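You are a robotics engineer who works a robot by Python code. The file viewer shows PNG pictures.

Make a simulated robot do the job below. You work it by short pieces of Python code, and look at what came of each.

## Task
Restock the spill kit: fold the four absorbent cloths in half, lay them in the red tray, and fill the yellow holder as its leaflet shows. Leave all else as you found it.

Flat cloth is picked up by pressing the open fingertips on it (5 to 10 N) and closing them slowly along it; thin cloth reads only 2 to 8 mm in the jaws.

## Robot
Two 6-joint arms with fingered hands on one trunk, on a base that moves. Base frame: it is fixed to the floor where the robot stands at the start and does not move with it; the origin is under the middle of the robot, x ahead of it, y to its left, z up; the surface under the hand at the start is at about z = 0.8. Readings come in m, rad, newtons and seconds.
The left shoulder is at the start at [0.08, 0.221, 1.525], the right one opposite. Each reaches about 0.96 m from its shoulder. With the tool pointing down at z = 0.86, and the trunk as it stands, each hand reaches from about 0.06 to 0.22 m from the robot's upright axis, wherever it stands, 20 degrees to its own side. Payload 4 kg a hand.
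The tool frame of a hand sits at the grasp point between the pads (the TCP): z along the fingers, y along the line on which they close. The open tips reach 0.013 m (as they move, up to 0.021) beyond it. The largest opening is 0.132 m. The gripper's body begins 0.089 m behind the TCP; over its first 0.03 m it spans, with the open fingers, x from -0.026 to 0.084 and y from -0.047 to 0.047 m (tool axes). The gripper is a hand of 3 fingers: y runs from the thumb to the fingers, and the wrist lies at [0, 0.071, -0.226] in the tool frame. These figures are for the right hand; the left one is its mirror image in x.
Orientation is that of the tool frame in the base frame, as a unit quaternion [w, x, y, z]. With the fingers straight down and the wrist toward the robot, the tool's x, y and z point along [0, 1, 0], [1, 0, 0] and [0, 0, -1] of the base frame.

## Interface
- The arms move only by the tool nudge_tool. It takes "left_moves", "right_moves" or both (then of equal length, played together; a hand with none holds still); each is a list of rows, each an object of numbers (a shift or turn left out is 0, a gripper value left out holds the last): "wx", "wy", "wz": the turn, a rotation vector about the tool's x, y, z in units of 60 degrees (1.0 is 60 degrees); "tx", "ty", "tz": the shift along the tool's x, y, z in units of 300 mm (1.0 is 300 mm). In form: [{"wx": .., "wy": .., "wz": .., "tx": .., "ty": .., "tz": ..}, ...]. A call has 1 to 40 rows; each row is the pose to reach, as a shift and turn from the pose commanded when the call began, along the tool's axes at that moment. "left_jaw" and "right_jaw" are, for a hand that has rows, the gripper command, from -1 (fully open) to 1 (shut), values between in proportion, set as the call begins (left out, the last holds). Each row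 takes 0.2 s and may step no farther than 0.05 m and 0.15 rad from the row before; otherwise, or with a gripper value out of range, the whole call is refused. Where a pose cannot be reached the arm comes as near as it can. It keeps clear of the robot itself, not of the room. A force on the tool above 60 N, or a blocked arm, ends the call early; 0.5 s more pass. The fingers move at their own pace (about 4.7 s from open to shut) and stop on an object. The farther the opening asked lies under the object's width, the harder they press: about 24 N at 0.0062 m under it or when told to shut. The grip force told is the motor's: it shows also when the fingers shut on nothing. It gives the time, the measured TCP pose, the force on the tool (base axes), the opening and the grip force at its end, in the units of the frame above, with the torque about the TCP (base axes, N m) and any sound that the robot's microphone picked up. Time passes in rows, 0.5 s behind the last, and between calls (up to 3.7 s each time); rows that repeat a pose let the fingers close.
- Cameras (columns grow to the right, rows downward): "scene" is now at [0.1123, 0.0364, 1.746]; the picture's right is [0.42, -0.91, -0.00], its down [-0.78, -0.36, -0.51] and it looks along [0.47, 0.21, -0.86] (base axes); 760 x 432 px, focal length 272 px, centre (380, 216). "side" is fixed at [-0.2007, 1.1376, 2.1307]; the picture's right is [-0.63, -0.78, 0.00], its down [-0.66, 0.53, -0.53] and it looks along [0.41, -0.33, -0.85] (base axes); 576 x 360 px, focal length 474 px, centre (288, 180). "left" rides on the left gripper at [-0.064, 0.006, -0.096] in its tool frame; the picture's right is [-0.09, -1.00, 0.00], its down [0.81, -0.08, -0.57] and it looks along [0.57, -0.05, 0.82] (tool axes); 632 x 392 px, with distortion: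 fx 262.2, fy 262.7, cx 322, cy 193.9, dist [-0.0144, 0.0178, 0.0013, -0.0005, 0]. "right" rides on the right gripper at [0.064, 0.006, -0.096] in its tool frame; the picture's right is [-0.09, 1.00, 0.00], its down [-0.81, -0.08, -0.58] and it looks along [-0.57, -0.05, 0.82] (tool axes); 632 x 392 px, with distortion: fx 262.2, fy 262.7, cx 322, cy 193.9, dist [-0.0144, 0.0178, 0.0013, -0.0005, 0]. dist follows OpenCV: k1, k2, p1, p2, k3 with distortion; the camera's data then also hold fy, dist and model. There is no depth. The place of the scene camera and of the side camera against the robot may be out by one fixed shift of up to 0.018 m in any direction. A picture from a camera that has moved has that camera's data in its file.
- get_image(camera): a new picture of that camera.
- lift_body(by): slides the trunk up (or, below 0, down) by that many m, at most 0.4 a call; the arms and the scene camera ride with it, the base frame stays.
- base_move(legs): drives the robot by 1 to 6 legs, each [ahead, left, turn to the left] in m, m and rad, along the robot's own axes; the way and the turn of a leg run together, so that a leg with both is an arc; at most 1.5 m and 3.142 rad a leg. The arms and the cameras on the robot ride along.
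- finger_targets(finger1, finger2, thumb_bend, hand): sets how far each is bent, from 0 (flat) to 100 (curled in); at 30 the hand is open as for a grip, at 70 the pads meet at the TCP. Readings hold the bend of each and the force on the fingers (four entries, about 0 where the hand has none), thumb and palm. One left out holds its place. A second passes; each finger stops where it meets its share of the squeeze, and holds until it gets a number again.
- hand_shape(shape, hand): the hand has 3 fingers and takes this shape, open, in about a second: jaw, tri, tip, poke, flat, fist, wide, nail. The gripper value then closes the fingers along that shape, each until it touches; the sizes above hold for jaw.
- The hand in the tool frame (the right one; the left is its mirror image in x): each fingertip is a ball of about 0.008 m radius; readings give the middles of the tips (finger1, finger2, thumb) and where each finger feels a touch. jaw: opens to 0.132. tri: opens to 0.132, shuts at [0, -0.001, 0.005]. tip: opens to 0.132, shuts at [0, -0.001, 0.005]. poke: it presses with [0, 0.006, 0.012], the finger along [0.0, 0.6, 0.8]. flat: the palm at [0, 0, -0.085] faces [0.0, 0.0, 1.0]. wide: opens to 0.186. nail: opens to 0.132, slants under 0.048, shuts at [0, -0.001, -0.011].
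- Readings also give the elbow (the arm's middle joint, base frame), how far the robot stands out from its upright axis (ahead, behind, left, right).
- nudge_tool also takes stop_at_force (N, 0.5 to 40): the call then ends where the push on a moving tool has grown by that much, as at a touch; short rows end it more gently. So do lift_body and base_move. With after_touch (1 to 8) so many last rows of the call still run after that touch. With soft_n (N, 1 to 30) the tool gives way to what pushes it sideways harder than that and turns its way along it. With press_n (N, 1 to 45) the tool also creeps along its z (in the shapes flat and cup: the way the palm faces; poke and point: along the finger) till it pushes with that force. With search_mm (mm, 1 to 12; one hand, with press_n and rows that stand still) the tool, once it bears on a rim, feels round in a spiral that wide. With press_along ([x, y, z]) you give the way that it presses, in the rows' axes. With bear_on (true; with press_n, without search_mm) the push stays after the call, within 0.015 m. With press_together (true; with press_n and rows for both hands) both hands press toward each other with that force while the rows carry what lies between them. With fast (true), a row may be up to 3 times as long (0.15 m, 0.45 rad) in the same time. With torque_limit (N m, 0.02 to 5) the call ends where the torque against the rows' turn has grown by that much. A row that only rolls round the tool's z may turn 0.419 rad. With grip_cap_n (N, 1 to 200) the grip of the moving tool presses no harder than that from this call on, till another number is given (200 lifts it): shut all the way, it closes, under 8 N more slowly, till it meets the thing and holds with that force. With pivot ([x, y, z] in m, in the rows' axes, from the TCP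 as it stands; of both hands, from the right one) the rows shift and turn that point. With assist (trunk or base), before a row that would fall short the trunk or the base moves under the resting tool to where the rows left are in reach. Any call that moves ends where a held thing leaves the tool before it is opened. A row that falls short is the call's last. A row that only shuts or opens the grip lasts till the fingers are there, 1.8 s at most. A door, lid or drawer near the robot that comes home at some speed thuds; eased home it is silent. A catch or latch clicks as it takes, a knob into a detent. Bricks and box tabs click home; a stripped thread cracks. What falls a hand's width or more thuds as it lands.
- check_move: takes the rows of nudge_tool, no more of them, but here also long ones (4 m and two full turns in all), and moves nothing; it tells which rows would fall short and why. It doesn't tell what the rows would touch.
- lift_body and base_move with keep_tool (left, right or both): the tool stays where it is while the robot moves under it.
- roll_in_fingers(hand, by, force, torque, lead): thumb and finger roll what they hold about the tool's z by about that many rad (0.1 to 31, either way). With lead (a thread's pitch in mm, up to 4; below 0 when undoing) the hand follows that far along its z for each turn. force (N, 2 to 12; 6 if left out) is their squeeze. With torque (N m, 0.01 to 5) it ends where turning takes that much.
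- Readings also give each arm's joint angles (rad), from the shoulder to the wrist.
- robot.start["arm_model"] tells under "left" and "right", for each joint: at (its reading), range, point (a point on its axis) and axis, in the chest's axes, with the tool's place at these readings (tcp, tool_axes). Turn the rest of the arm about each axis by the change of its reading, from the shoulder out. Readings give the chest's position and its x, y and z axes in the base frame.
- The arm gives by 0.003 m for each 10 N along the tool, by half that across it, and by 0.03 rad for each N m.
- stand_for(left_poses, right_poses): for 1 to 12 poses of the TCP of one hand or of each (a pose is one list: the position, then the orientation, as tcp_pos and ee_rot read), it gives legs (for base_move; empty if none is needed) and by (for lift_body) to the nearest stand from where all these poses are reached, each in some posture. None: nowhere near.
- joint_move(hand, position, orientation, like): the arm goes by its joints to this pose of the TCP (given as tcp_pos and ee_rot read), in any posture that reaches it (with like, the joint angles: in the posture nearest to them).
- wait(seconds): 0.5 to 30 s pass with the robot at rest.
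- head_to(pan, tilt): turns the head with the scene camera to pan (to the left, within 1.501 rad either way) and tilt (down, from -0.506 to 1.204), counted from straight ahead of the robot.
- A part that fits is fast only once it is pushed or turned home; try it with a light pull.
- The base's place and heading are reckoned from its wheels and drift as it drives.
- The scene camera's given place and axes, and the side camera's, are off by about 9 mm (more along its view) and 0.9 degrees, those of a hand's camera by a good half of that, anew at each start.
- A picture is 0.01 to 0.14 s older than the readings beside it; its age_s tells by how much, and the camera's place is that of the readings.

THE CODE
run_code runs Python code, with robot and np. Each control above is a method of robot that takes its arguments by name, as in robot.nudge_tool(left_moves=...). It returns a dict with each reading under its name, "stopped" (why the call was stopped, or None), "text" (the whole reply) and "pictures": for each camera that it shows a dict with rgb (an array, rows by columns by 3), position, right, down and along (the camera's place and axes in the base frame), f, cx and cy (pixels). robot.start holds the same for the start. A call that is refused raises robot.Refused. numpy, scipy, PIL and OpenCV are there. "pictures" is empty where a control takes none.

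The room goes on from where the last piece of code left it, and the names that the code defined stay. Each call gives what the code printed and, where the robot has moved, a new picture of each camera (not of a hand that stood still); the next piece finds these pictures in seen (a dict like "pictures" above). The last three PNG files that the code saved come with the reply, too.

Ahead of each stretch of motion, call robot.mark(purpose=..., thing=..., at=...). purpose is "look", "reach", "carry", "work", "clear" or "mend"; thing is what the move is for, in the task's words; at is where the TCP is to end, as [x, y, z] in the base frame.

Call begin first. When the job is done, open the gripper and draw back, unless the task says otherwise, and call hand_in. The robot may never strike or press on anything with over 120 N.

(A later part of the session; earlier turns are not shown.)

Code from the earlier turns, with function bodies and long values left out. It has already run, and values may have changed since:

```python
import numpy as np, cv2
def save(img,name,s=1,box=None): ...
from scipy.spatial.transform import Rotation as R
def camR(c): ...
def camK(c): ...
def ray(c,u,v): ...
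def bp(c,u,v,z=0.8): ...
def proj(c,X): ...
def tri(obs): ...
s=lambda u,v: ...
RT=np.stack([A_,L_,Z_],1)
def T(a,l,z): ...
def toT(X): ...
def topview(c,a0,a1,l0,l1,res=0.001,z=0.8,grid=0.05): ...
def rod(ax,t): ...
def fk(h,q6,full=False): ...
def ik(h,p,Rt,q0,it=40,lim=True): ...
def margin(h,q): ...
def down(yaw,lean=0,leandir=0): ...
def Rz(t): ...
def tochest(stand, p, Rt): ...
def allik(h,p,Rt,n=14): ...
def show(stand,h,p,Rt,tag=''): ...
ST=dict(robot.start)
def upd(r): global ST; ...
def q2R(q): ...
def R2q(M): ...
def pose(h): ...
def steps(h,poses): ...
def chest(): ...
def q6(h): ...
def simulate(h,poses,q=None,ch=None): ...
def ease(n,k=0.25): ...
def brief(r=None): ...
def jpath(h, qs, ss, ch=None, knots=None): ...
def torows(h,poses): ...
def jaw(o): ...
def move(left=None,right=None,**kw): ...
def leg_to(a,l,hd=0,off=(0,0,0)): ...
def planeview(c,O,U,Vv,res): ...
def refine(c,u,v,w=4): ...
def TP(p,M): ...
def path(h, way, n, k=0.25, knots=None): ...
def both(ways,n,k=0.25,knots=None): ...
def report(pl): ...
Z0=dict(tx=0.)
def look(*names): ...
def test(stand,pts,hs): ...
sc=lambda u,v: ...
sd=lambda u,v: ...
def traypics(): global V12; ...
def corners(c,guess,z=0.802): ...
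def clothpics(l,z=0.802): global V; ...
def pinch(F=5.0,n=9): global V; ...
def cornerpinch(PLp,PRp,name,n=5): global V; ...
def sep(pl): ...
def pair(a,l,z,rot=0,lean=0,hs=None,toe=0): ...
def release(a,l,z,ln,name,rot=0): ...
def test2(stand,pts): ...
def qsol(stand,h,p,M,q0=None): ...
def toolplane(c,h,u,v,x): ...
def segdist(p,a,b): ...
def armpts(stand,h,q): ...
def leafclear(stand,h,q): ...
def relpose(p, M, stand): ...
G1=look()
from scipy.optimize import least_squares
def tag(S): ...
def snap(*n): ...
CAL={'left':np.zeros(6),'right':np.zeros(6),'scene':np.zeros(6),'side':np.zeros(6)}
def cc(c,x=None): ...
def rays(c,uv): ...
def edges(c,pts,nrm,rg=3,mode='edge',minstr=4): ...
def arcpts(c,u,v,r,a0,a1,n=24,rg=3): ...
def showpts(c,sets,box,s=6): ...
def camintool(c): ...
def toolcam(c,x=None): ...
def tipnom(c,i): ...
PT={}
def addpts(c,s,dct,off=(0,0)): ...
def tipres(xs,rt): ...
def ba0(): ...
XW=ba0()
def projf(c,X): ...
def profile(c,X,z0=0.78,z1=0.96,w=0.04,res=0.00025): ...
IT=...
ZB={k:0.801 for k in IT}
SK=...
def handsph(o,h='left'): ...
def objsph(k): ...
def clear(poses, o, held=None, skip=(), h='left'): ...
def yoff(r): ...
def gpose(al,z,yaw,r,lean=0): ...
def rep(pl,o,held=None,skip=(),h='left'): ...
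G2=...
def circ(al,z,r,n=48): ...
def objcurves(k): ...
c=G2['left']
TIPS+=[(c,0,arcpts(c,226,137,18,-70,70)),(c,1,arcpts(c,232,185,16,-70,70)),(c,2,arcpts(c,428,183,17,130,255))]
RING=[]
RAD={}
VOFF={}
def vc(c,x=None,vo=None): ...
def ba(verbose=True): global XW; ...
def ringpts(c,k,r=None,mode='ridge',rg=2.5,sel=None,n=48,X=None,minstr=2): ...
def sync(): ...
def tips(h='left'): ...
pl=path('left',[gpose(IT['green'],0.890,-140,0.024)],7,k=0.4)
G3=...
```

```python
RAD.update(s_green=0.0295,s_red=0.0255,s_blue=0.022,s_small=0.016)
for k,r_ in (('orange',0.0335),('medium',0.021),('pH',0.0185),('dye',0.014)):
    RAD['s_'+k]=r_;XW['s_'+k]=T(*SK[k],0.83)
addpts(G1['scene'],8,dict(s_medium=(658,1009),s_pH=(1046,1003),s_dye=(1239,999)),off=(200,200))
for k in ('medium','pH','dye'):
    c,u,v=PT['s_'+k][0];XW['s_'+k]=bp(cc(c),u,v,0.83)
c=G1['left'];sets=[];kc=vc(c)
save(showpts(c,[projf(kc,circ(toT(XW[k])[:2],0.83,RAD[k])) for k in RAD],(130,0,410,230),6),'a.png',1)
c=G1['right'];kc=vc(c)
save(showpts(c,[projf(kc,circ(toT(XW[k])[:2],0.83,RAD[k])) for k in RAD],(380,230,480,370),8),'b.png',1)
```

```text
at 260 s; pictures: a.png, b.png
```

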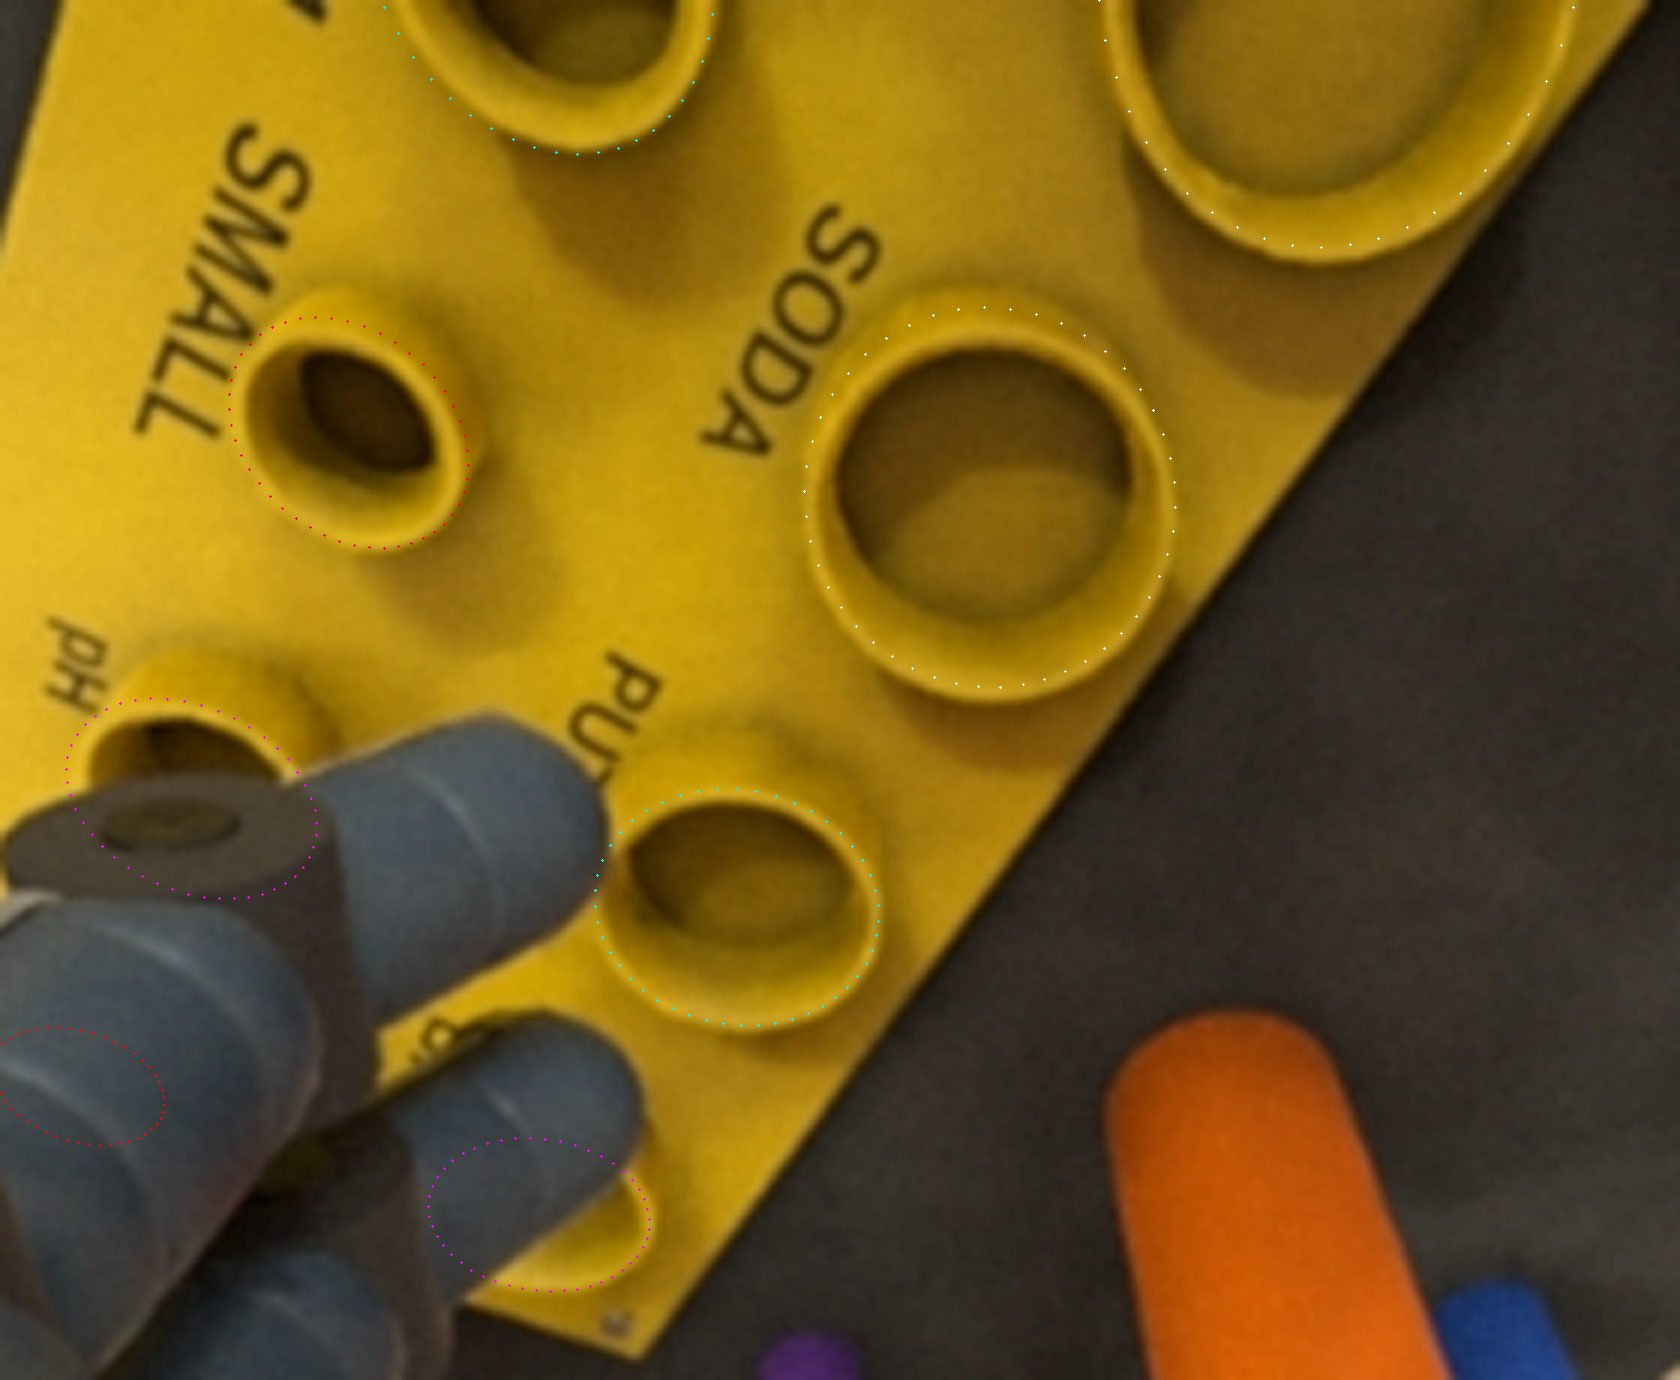

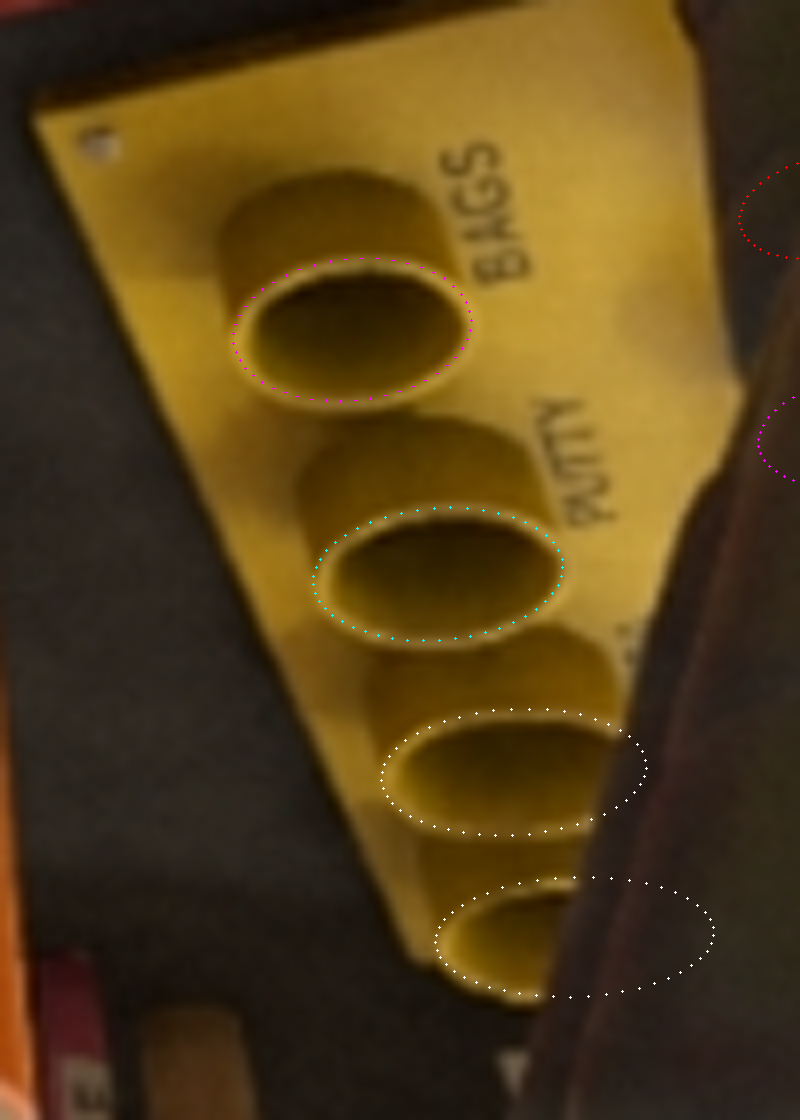

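```python
for k in RAD: RAD[k]-=0.001
RING=[]
c=G1['left']
for k in ('s_green','s_red','s_small','s_orange','s_medium'): RING.append((c,k,ringpts(c,k)))
c=G1['right']
for k in ('s_blue','s_red','s_green','s_orange'): RING.append((c,k,ringpts(c,k,rg=1.75,sel=lambda uv:uv[:,0]<460-(uv[:,1]-290)*0.27)))
c=G1['scene']
for k in ('s_green','s_red','s_blue','s_small','s_medium','s_pH','s_dye'): RING.append((c,k,ringpts(c,k,rg=1.5,n=24)))
for k in list(PT):
    if k.startswith('s_'): del PT[k]
addpts(G3['right'],4,dict(dye=(967,735)),off=(150,200))
ba()
save(showpts(G1['left'],[e for c,k,e in RING if c is G1['left']],(130,0,410,200),5),'a.png',1)
sync()
for row in (('orange','green','red','blue'),('medium','small','pH','dye')): print(np.diff([SK[k] for k in row],axis=0).round(4))
```

```text
left [-4.1  3.2  1.7 -5.6  8.4 -3.3] [0.5 0.4 0.5 3.5 3.3 2.3]
right [ 3.9  0.8 -0.7  5.4 -1.3 -0.2] [0.5 0.3 0.5 2.4 2.7 2.1]
scene [  2.2  -2.  -11.6   5.4   4.1  -7.8] [5.7 5.8 3.1 6.6 6.3 3.7]
rt [0.008  0.0086] cost 39.3 view offs mm [0.2, 0.1, 0.2, 0.1]
green [ 0.8853 -0.3384  0.9141] [0.7 0.7 1.2] 0 [[0.3, -0.2], [-0.0, 0.0], [-0.3, -0.2], [-0.2, 0.0]]
orange [ 0.7669 -0.2072  0.9388] [1.  0.8 1. ] 0 [[0.0, 0.1], [0.1, -0.2], [-0.2, -0.1]]
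blue [ 0.8824 -0.2275  0.9293] [1.  1.1 1.2] 0 [[-0.1, 0.0], [-0.0, -0.0], [-0.2, -0.1]]
pH [ 0.7311 -0.3343  0.8793] [0.9 0.9 1.1] 0 [[0.1, 0.1], [0.1, -0.1], [-0.1, 0.0], [0.1, 0.1]]
large [ 0.8112 -0.3278  0.9005] [0.6 0.7 1.1] 0 [[0.1, 0.0], [0.2, -0.1], [0.4, -0.3], [0.0, -0.0]]
small [ 0.4813 -0.4406  0.8685] [1.  0.8 1.1] 0 [[0.2, 0.1], [0.1, -0.1], [-0.4, 0.2]]
dye [0.7766 0.0198 0.8683] [0.9 1.9 2. ] 0 [[0.1, 0.2], [-0.4, 0.1], [0.2, -0.3]]
screwFR [ 0.6787 -0.3367  0.8085] [1.  0.9 1.3] 0 [[0.1, 0.0], [0.1, -0.0], [-0.1, -0.3], [0.1, 0.3]]
s_green [ 0.6366 -0.1202  0.8299] [0.7 0.8 1. ] 0.0285 []
s_red [ 0.6397 -0.2064  0.8299] [0.7 0.7 1. ] 0.0249 []
s_blue [ 0.6426 -0.2934  0.8299] [0.8 0.8 1. ] 0.0217 []
s_small [ 0.5533 -0.1664  0.8299] [0.7 0.8 1. ] 0.0146 []
s_orange [ 0.6337 -0.0332  0.8299] [1.1 0.9 1.1] 0.0322 []
s_medium [ 0.5509 -0.0964  0.8299] [1.  0.8 1. ] 0.0193 []
s_pH [ 0.5556 -0.2364  0.8299] [1.3 1.3 1. ] 0.0175 []
s_dye [ 0.5596 -0.3058  0.8299] [1.3 1.3 1. ] 0.0138 []
   ring s_green left 48 rms 0.13
   ring s_red left 48 rms 0.41
   ring s_small left 48 rms 0.11
   ring s_orange left 21 rms 0.14
   ring s_medium left 20 rms 0.07
   ring s_blue right 48 rms 0.16
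   ring s_red right 48 rms 0.23
   ring s_green right 31 rms 0.26
   ring s_orange right 18 rms 0.18
   ring s_green scene 24 rms 0.20
   ring s_red scene 24 rms 0.27
   ring s_blue scene 24 rms 0.31
   ring s_small scene 24 rms 0.15
   ring s_medium scene 24 rms 0.15
   ring s_pH scene 24 rms 0.06
   ring s_dye scene 24 rms 0.13
[[ 0.0029 -0.087 ]
 [ 0.0031 -0.0862]
 [ 0.003  -0.087 ]]
[[ 0.0023 -0.07  ]
 [ 0.0024 -0.07  ]
 [ 0.004  -0.0694]]
at 260 s; pictures: a.png
```

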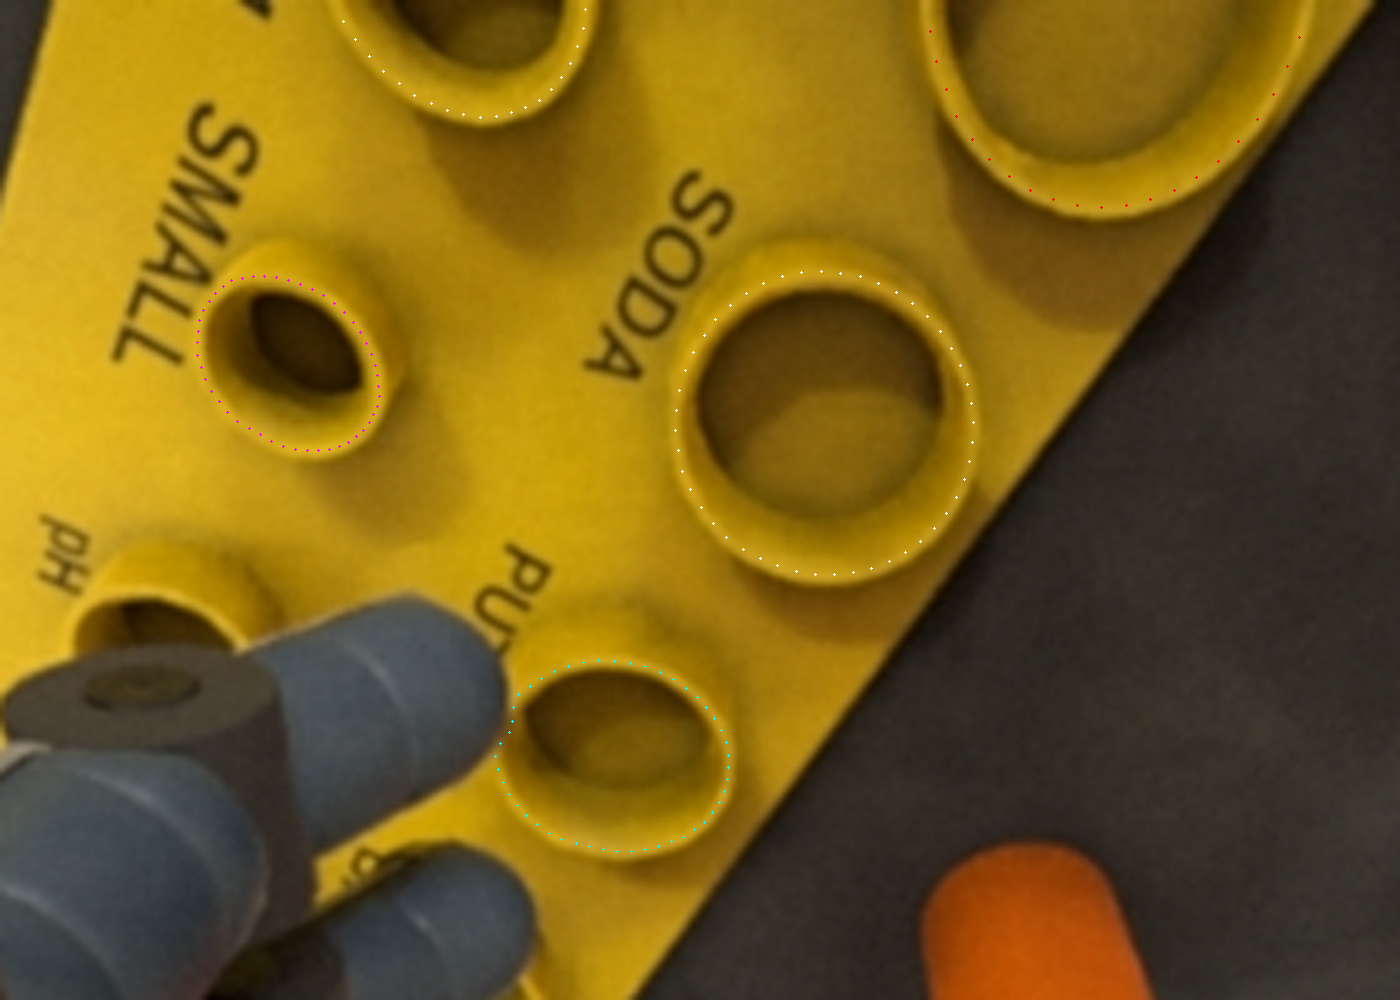

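```python
def heldfit(c,k,zb,x0=None,draw=True,zmax=None):
    # bottom centre (x,y) and grip-level centre (x,y) of the held item, tool frame; zb: tool z of its bottom
    kc=toolcam(c);r=IT[k][3];zc=max(zb-(IT[k][4]-0.801)+0.006,0.016) if zmax is None else zmax
    x=np.array([0,0,0,0.0005]) if x0 is None else np.array(x0)
    def cen(x,z): t=(z-0.004)/(zb-0.004);return np.r_[x[2:]*(1-t)+x[:2]*t,z]
    for it in range(3):
        o=kc['position'];B=cen(x,zb);v=o[:2]-B[:2];L=np.linalg.norm(v);ph=np.arctan2(v[1],v[0]);al=np.arccos(min(r/L,1))
        th=ph+np.linspace(-al*0.8,al*0.8,24);A3=B+r*np.c_[np.cos(th),np.sin(th),0*th];sets=[A3]
        for sg in (-1,1): sets.append(np.array([cen(x,z)+r*np.array([np.cos(ph+sg*al),np.sin(ph+sg*al),0]) for z in np.linspace(zb-0.006,zc,16)]))
        E=[]
        for P_ in sets:
            uv=projf(kc,P_);t=np.gradient(uv,axis=0);N=np.c_[t[:,1],-t[:,0]];N/=np.linalg.norm(N,axis=1)[:,None]
            e,st=edges(c,uv,N,(6,3,2)[it],'edge',3);E.append(e[st>0])
        def f(x):
            B=cen(x,zb);D=rays(kc,E[0]);Q=o+D*((zb-o[2])/D[:,2])[:,None];rr=[(np.linalg.norm(Q[:,:2]-B[:2],axis=1)-r)/0.0003]
            ax=cen(x,zb)-cen(x,0);D=rays(kc,np.vstack(E[1:]));n=np.cross(D,ax);n/=np.linalg.norm(n,axis=1)[:,None]
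            rr.append((np.abs(n@(B-o))-r)/0.0003);rr.append((x[2:]-[0,0.0005])/[0.0002,0.001]);return np.concatenate(rr)
        s_=least_squares(f,x,x_scale=0.001,loss='soft_l1');x=s_.x
    print('  held',k,'bottom xy mm',(x[:2]*1000).round(1),'grip xy',(x[2:]*1000).round(1),'rms %.2f'%np.sqrt(np.mean(s_.fun**2)),[len(e) for e in E])
    return x,E
HB=0.8892-0.801
xref,E=heldfit(G3['left'],'green',HB)
print('tool z in table frame',RT.T@G3['left']['tcp'][1][:,2])
imref=showpts(G3['left'],E,(230,30,430,280),4)
g=IT['green']
pl=path('left',[gpose(g,0.94,-140,0.024),gpose((0.862,-0.322),1.022,-140,0.024),gpose((0.77,-0.24),1.048,-140,0.024),gpose((0.665,-0.143),1.005,-140,0.024),gpose(SK['green'],0.95,-140,0.024),gpose(SK['green'],0.83+0.010+HB,-140,0.024)],24,k=0.25)
if rep(pl,0.042,held=('green',HB)):
    robot.mark(purpose='carry',thing='green SODA bottle',at=gpose(SK['green'],0.808+HB,-140,0.024)[0].tolist())
    move(left=pl);brief();tips();G4=snap()
    x4,E=heldfit(G4['left'],'green',HB)
    c=G4['left'];save(np.hstack([imref,showpts(c,E+[projf(vc(c),circ(SK['green'],0.83,RAD['s_green']))],(230,30,430,280),4)]),'a.png',1)
    save(G4['right']['rgb'],'b.png',5,(300,220,500,392))
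```

```text
held green bottom xy mm [ 0.9 -0.6] grip xy [-0. -0.] rms 1.14 [24, 14, 16]
tool z in table frame [-0.0038 -0.0051 -1.    ]
left steps [0.03  0.003] err 0.0001 margin [1.48 1.04 0.32 2.25 0.18 0.42] elbow z 1.024 q5 -1.33
  clear {'orange': 0.01, 'large': 0.022} forearm-leaflet 0.282
t 265.6 stopped None base [0.423, -0.0222, 1.06] chest z 1.4003
  left T [ 0.6375 -0.1181  0.9287] F [-0.2, 2.4, 0.7] open 0.0422 grip 14.2 q [-0.037 -0.12   2.192 -0.442 -1.51  -2.524]
  right T [ 0.6735 -0.6019  1.0011] F [0.1, -1.1, -0.7] open 0.1312 grip 0.0 q [-0.047 -0.03   2.316 -0.236 -1.531 -2.854]
  tips [[-0.0121, 0.0285, 0.0052], [0.0121, 0.0288, 0.0049], [-0.0003, -0.0296, 0.0028]] forces [5.9, 6.8, 0.1, 0.1, 12.6, 0.0] torque [-0.47, -0.01, -0.01] ['left_touch: [[-0.0093, 0.0227, 0.0054], [0.0089, 0.0245, 0.0046], [0.0009, -0.0236, 0.0033]]']
  held green bottom xy mm [ 0.  -0.9] grip xy [ 0.2 -0.2] rms 1.12 [24, 15, 16]
at 266 s; pictures: scene, left, side, a.png, b.png
```

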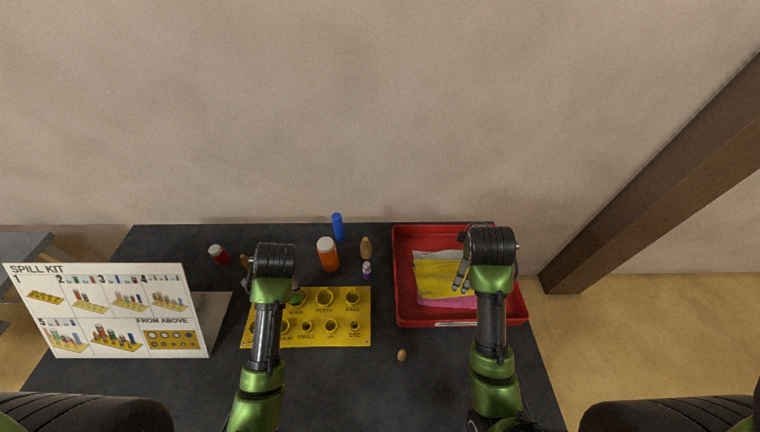

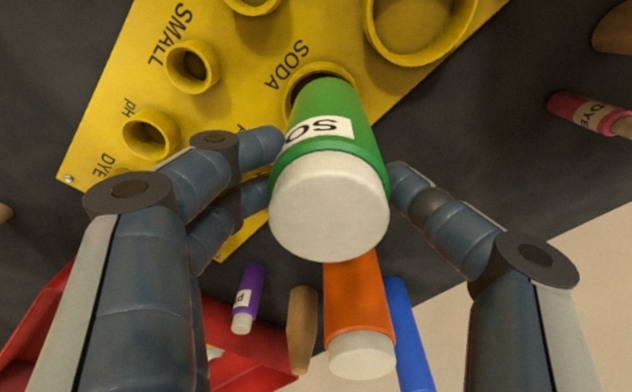

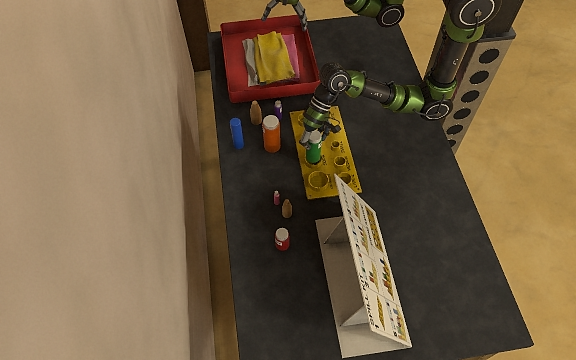

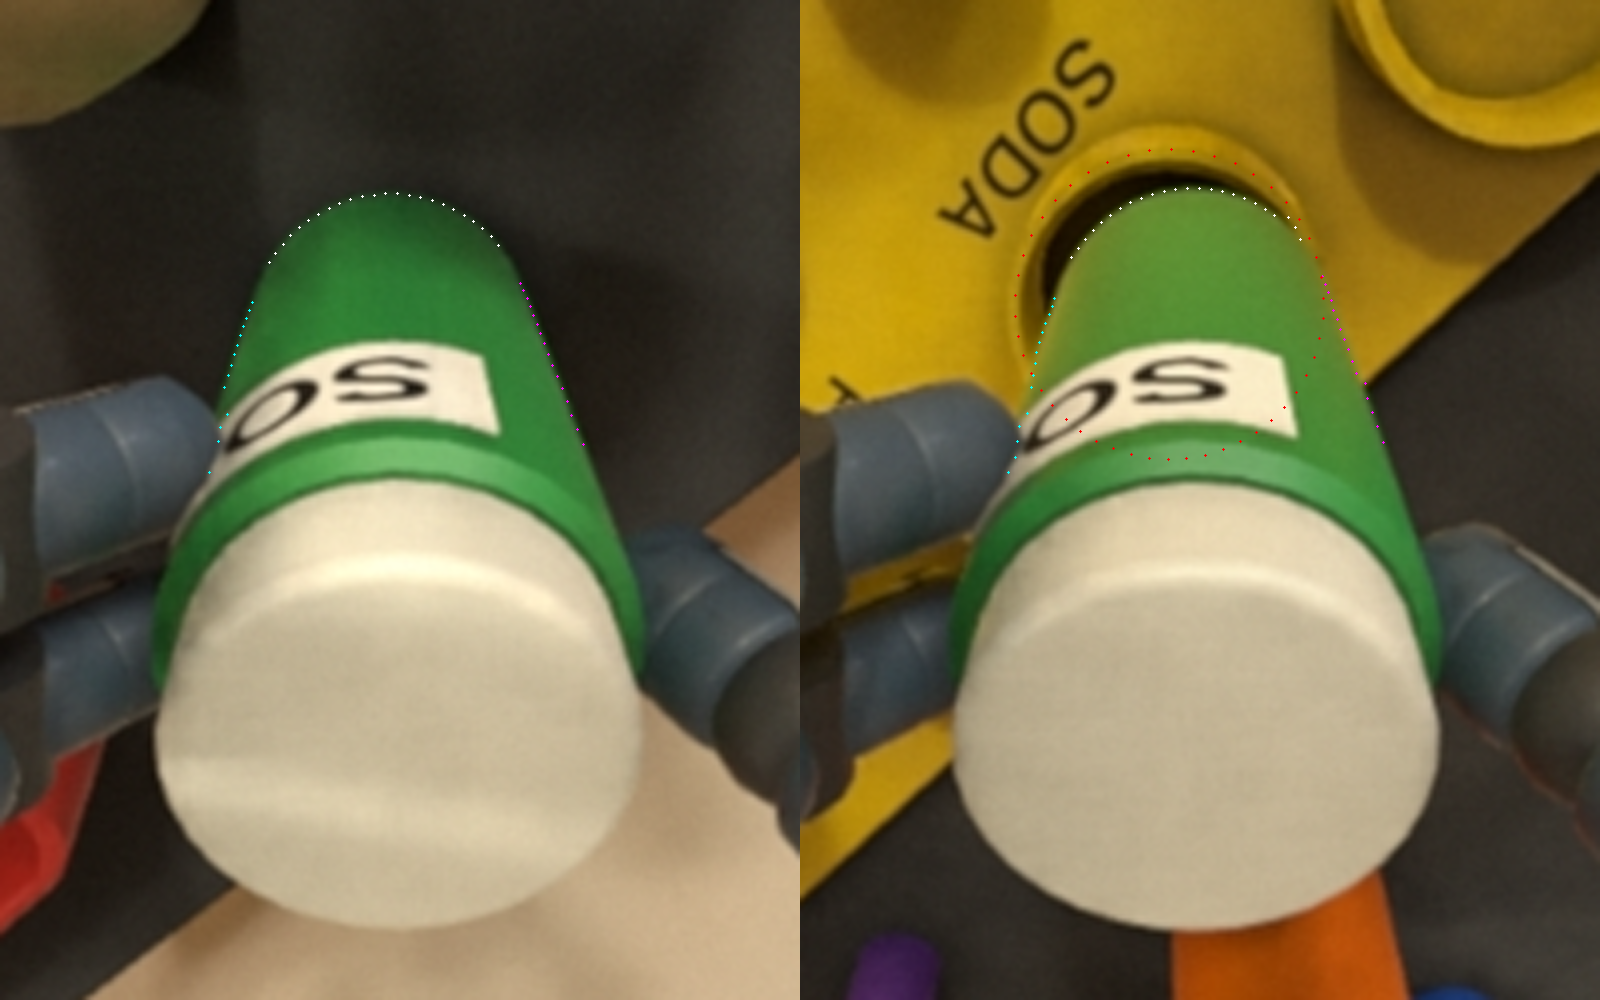

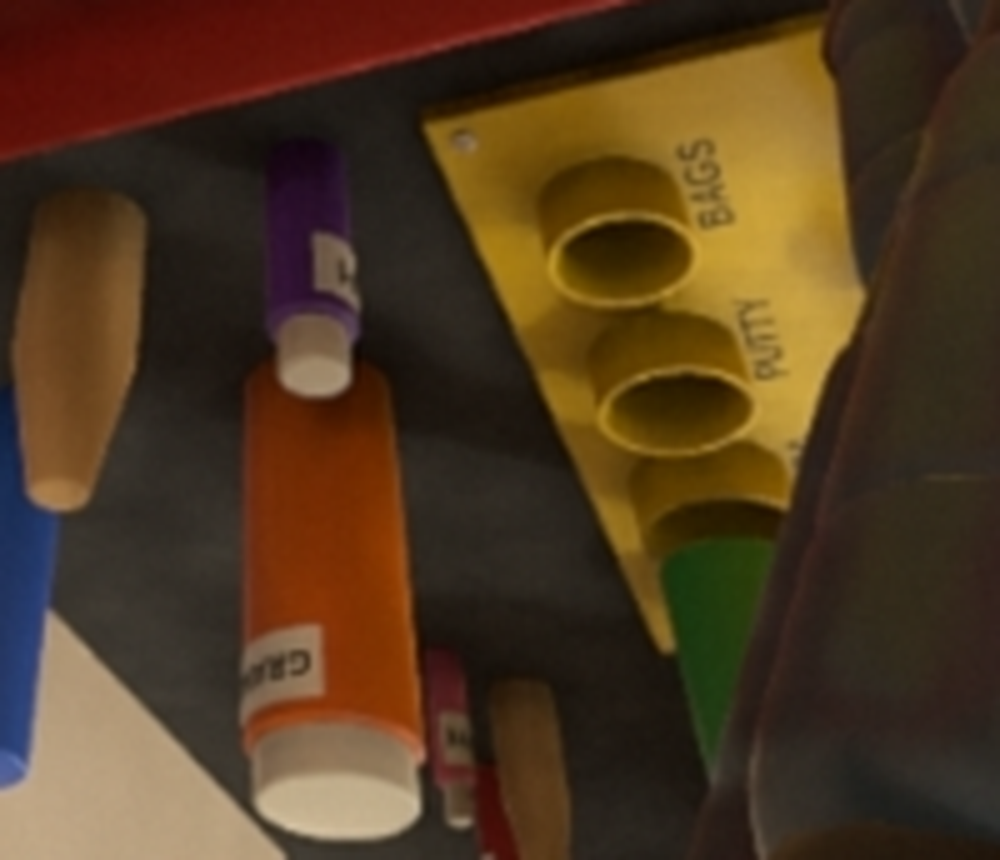

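```python
c=G4['left']
new=[(c,'s_green',ringpts(c,'s_green',sel=lambda uv:uv[:,1]<100-(uv[:,0]-285)*0.2)),(c,'s_small',ringpts(c,'s_small')),(c,'s_pH',ringpts(c,'s_pH')),(c,'s_orange',ringpts(c,'s_orange')),(c,'s_medium',ringpts(c,'s_medium'))]
RING+=new
addpts(c,1,dict(screwNR=(69,179)));addpts(G1['scene'],8,dict(screwNR=(1337,1133)),off=(200,200))
print('orange top',projf(vc(c),XW['orange']),'pH',projf(vc(c),XW['pH']),'large',projf(vc(c),XW['large']))
ba(False);sync();print({k:np.round(v,4).tolist() for k,v in SK.items()})
def seat(k,xb,HB,h='left',f=4,extra=0.003):
    p0,R0=pose(h);B=p0+R0@np.array([xb[0],xb[1],HB]);S_=T(*SK[k],0.83);dv=S_-B;dv[2]=0
    print('  bottom at',toT(B).round(4),'correction mm',(RT.T@dv*1000).round(1))
    zt=0.808-extra;n=max(int(np.ceil((B[2]-0.834)/0.005)),1)
    zs=list(np.linspace(B[2],0.834,n+1)[1:])+list(np.linspace(0.834,zt,7)[1:])
    pl=[(p0+dv*min((i+1)/n,1)+[0,0,z-B[2]],R0) for i,z in enumerate(zs)]
    r=move(**{h:pl},stop_at_force=f);brief();tips(h)
    p1,R1=pose(h);print('  bottom z now %.4f'%(p1+R1@np.array([xb[0],xb[1],HB]))[2])
x4,E=heldfit(G4['left'],'green',HB)
seat('green',x4,HB)
G5=snap();save(G5['left']['rgb'],'a.png',2.5);save(G5['right']['rgb'],'b.png',5,(300,220,500,392))
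```

```text
orange top [[362.5791 362.9581]] pH [[240.8847 328.809 ]] large [[299.2242 371.6508]]
left [-4.2  3.1  1.7 -6.3  8.9 -3.6] [0.5 0.4 0.5 3.5 3.1 2.2]
right [ 4.   0.7 -0.7  5.1 -1.8 -0.2] [0.4 0.3 0.5 2.2 2.7 2.1]
scene [  2.   -2.  -11.4   5.6   4.5  -7.8] [5.6 5.8 3.  6.6 6.1 3.6]
rt [0.008  0.0086] cost 43.8 view offs mm [0.3, 0.1, 0.2, 0.1, 0.3]
{'orange': [0.6339, -0.0336], 'green': [0.6369, -0.1204], 'red': [0.6399, -0.2066], 'blue': [0.6428, -0.2936], 'large': [0.549, -0.02], 'medium': [0.5512, -0.0966], 'small': [0.5534, -0.1666], 'pH': [0.5555, -0.2364], 'dye': [0.5598, -0.3059]}
  held green bottom xy mm [ 0.1 -0.9] grip xy [ 0.2 -0.2] rms 1.11 [24, 15, 16]
  bottom at [ 0.6387 -0.1173  0.8405] correction mm [-1.8 -3.1  0. ]
t 268.0 stopped stopped in row 8 (left hand): the force on the tool changed by as much as was asked; the commanded pose now lies on the row's line, as far along as the tool got base [0.423, -0.0222, 1.06] chest z 1.4002
  left T [ 0.6362 -0.1212  0.8974] F [-0.5, 1.9, 1.7] open 0.0418 grip 13.9 q [-0.045 -0.154  2.128 -0.45  -1.424 -2.475]
  right T [ 0.6737 -0.6019  1.001 ] F [0.0, -0.6, 0.2] open 0.1312 grip 0.1 q [-0.047 -0.028  2.316 -0.236 -1.531 -2.854]
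  tips [[-0.0125, 0.0268, 0.0049], [0.0122, 0.0282, 0.0049], [-0.0003, -0.0297, 0.004]] forces [6.3, 7.1, 0.1, 0.0, 13.3, 0.0] torque [-0.4, -0.03, -0.02] ['left_touch: [[-0.0087, 0.0214, 0.0049], [0.0098, 0.0232, 0.0052], [0.0014, -0.0237, 0.0041]]']
  bottom z now 0.8092
at 268 s; pictures: scene, left, side, a.png, b.png
```

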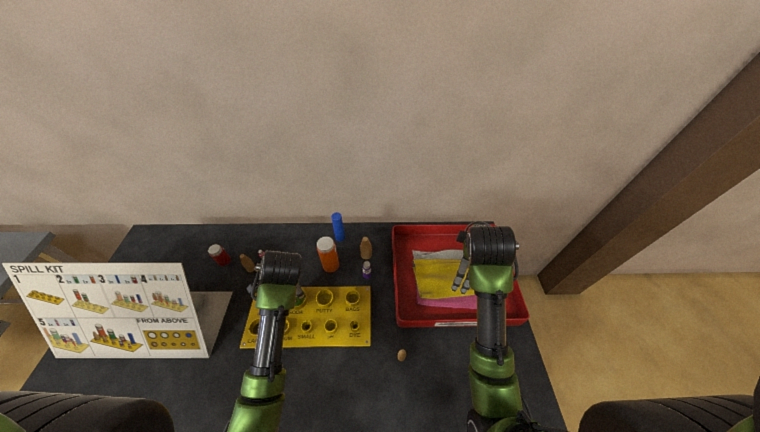

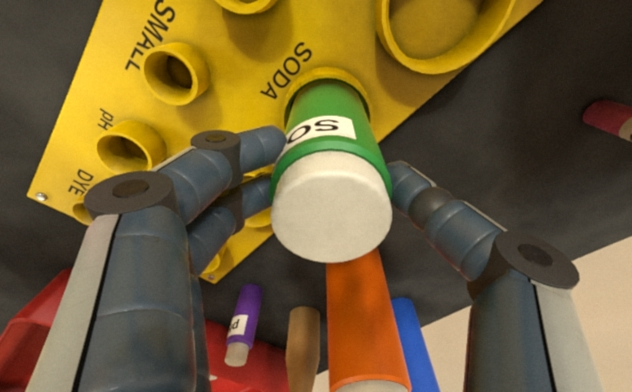

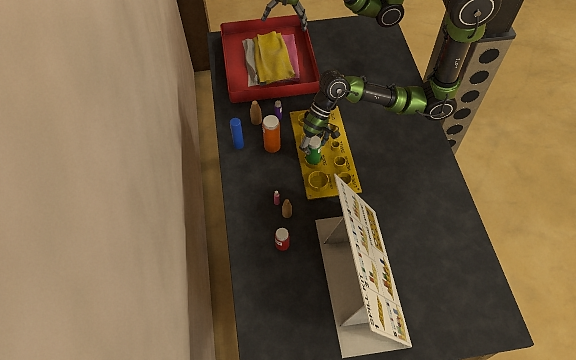

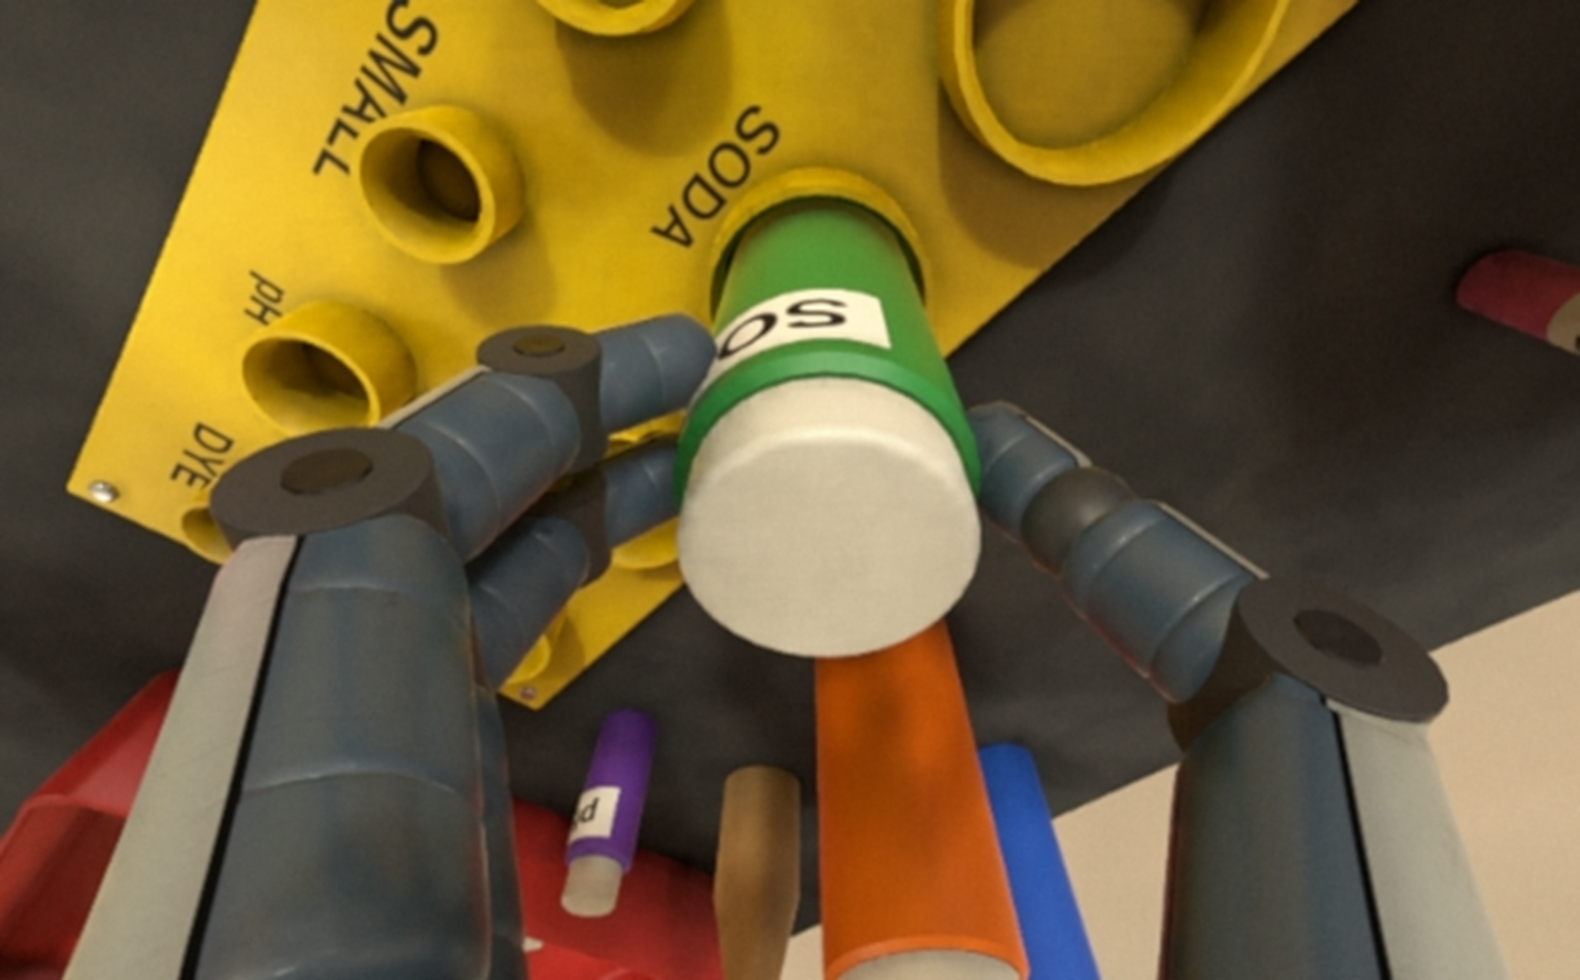

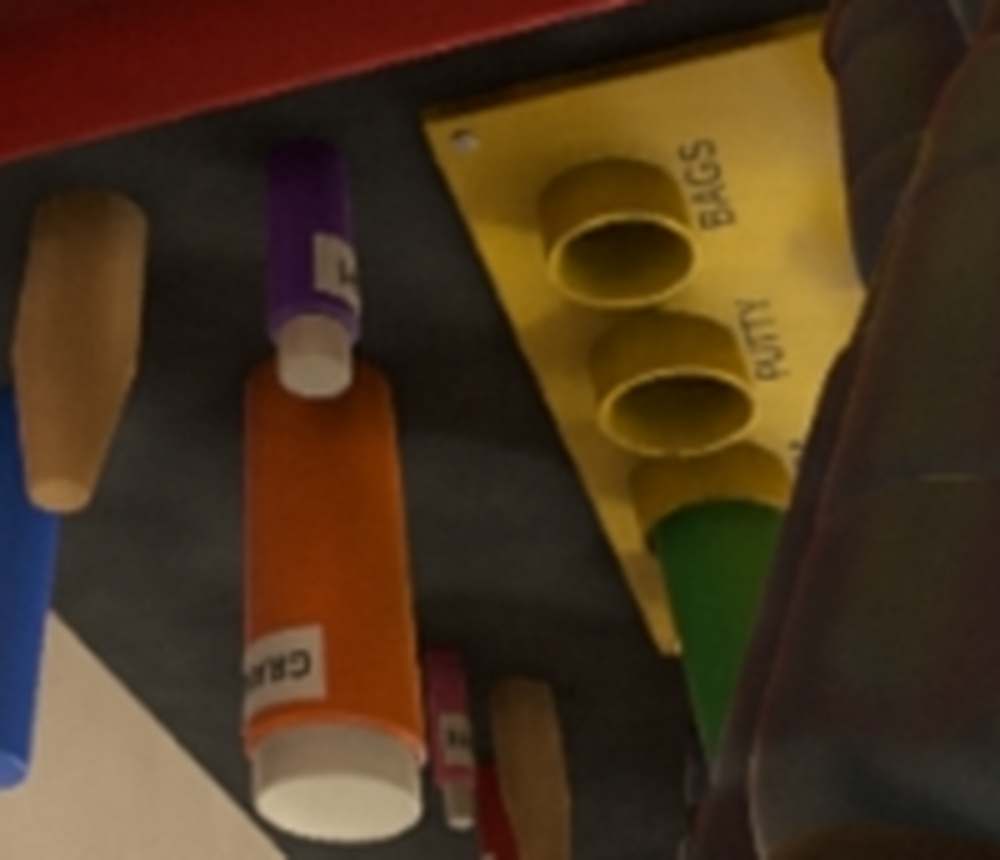

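```python
c=vc(G1['scene']);b=toT(bp(c,208,356.5,0.803));print('leaflet foot',b)
for z in (1.04,1.05,1.06,1.07): print(toT(bp(c,181.5,262.5,z)))
def placed(k):
    a,l,zt,r,zb,rt_=IT[k];IT[k]=[*SK[k],zt+0.008,r,zb+0.008,rt_];ZB[k]=0.809
def letgo(name,o,h='left'):
    robot.mark(purpose='clear',thing=name,at=list(ST[h+'_tcp_pos']))
    upd(robot.nudge_tool(**{h+'_moves':[Z0],h+'_jaw':jaw(o)}));print('t',ST['t'],'opening',ST[h+'_opening'])
def okpath(pl,o,held=None,skip=(),minc=0.008,h='left'):
    return rep(pl,o,held,skip,h) and min(list(clear(pl,o,held,skip,h).values())+[1])>=minc
placed('green')
def here(dz,h='left'):
    p,M=pose(h);return p+[0,0,dz],M
o=IT['orange']
pl=path('left',[here(0.045),gpose((0.665,-0.138),0.982,-140,0.028),gpose((0.745,-0.192),0.988,-140,0.028),gpose(o,0.955,-140,0.028),gpose(o,0.914,-140,0.028)],17,k=0.25)
if okpath(pl,0.075):
    letgo('green SODA bottle',0.064)
    robot.mark(purpose='reach',thing='orange GRANULES bottle',at=pl[-1][0].tolist())
    move(left=pl,left_jaw=jaw(0.078));brief()
    G6=snap('left');c=G6['left']
    save(showpts(c,[projf(vc(c),x) for x in objcurves('orange')],(130,0,530,330),4),'a.png',1)
```

```text
leaflet foot [0.4723 0.0961 0.803 ]
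[0.6359 0.1142 1.04  ]
[0.6306 0.106  1.05  ]
[0.6252 0.0978 1.06  ]
[0.6199 0.0896 1.07  ]
left steps [0.023 0.004] err 0.0 margin [1.65 1.01 0.34 2.33 0.32 0.44] elbow z 1.024 q5 -1.44
  clear {'green': 0.012, 'orange': 0.01} forearm-leaflet 0.275
t 269.1 opening 0.064
t 272.9 stopped None base [0.423, -0.0222, 1.06] chest z 1.4003
  left T [ 0.7676 -0.2062  0.9141] F [0.7, 1.6, 2.8] open 0.077 grip 0.0 q [-0.223  0.229  1.738 -0.534 -1.504 -2.321]
  right T [ 0.6734 -0.6022  1.0011] F [0.0, -0.6, 0.2] open 0.1312 grip 0.0 q [-0.047 -0.03   2.318 -0.236 -1.532 -2.854]
at 273 s; pictures: scene, left, side, a.png
```

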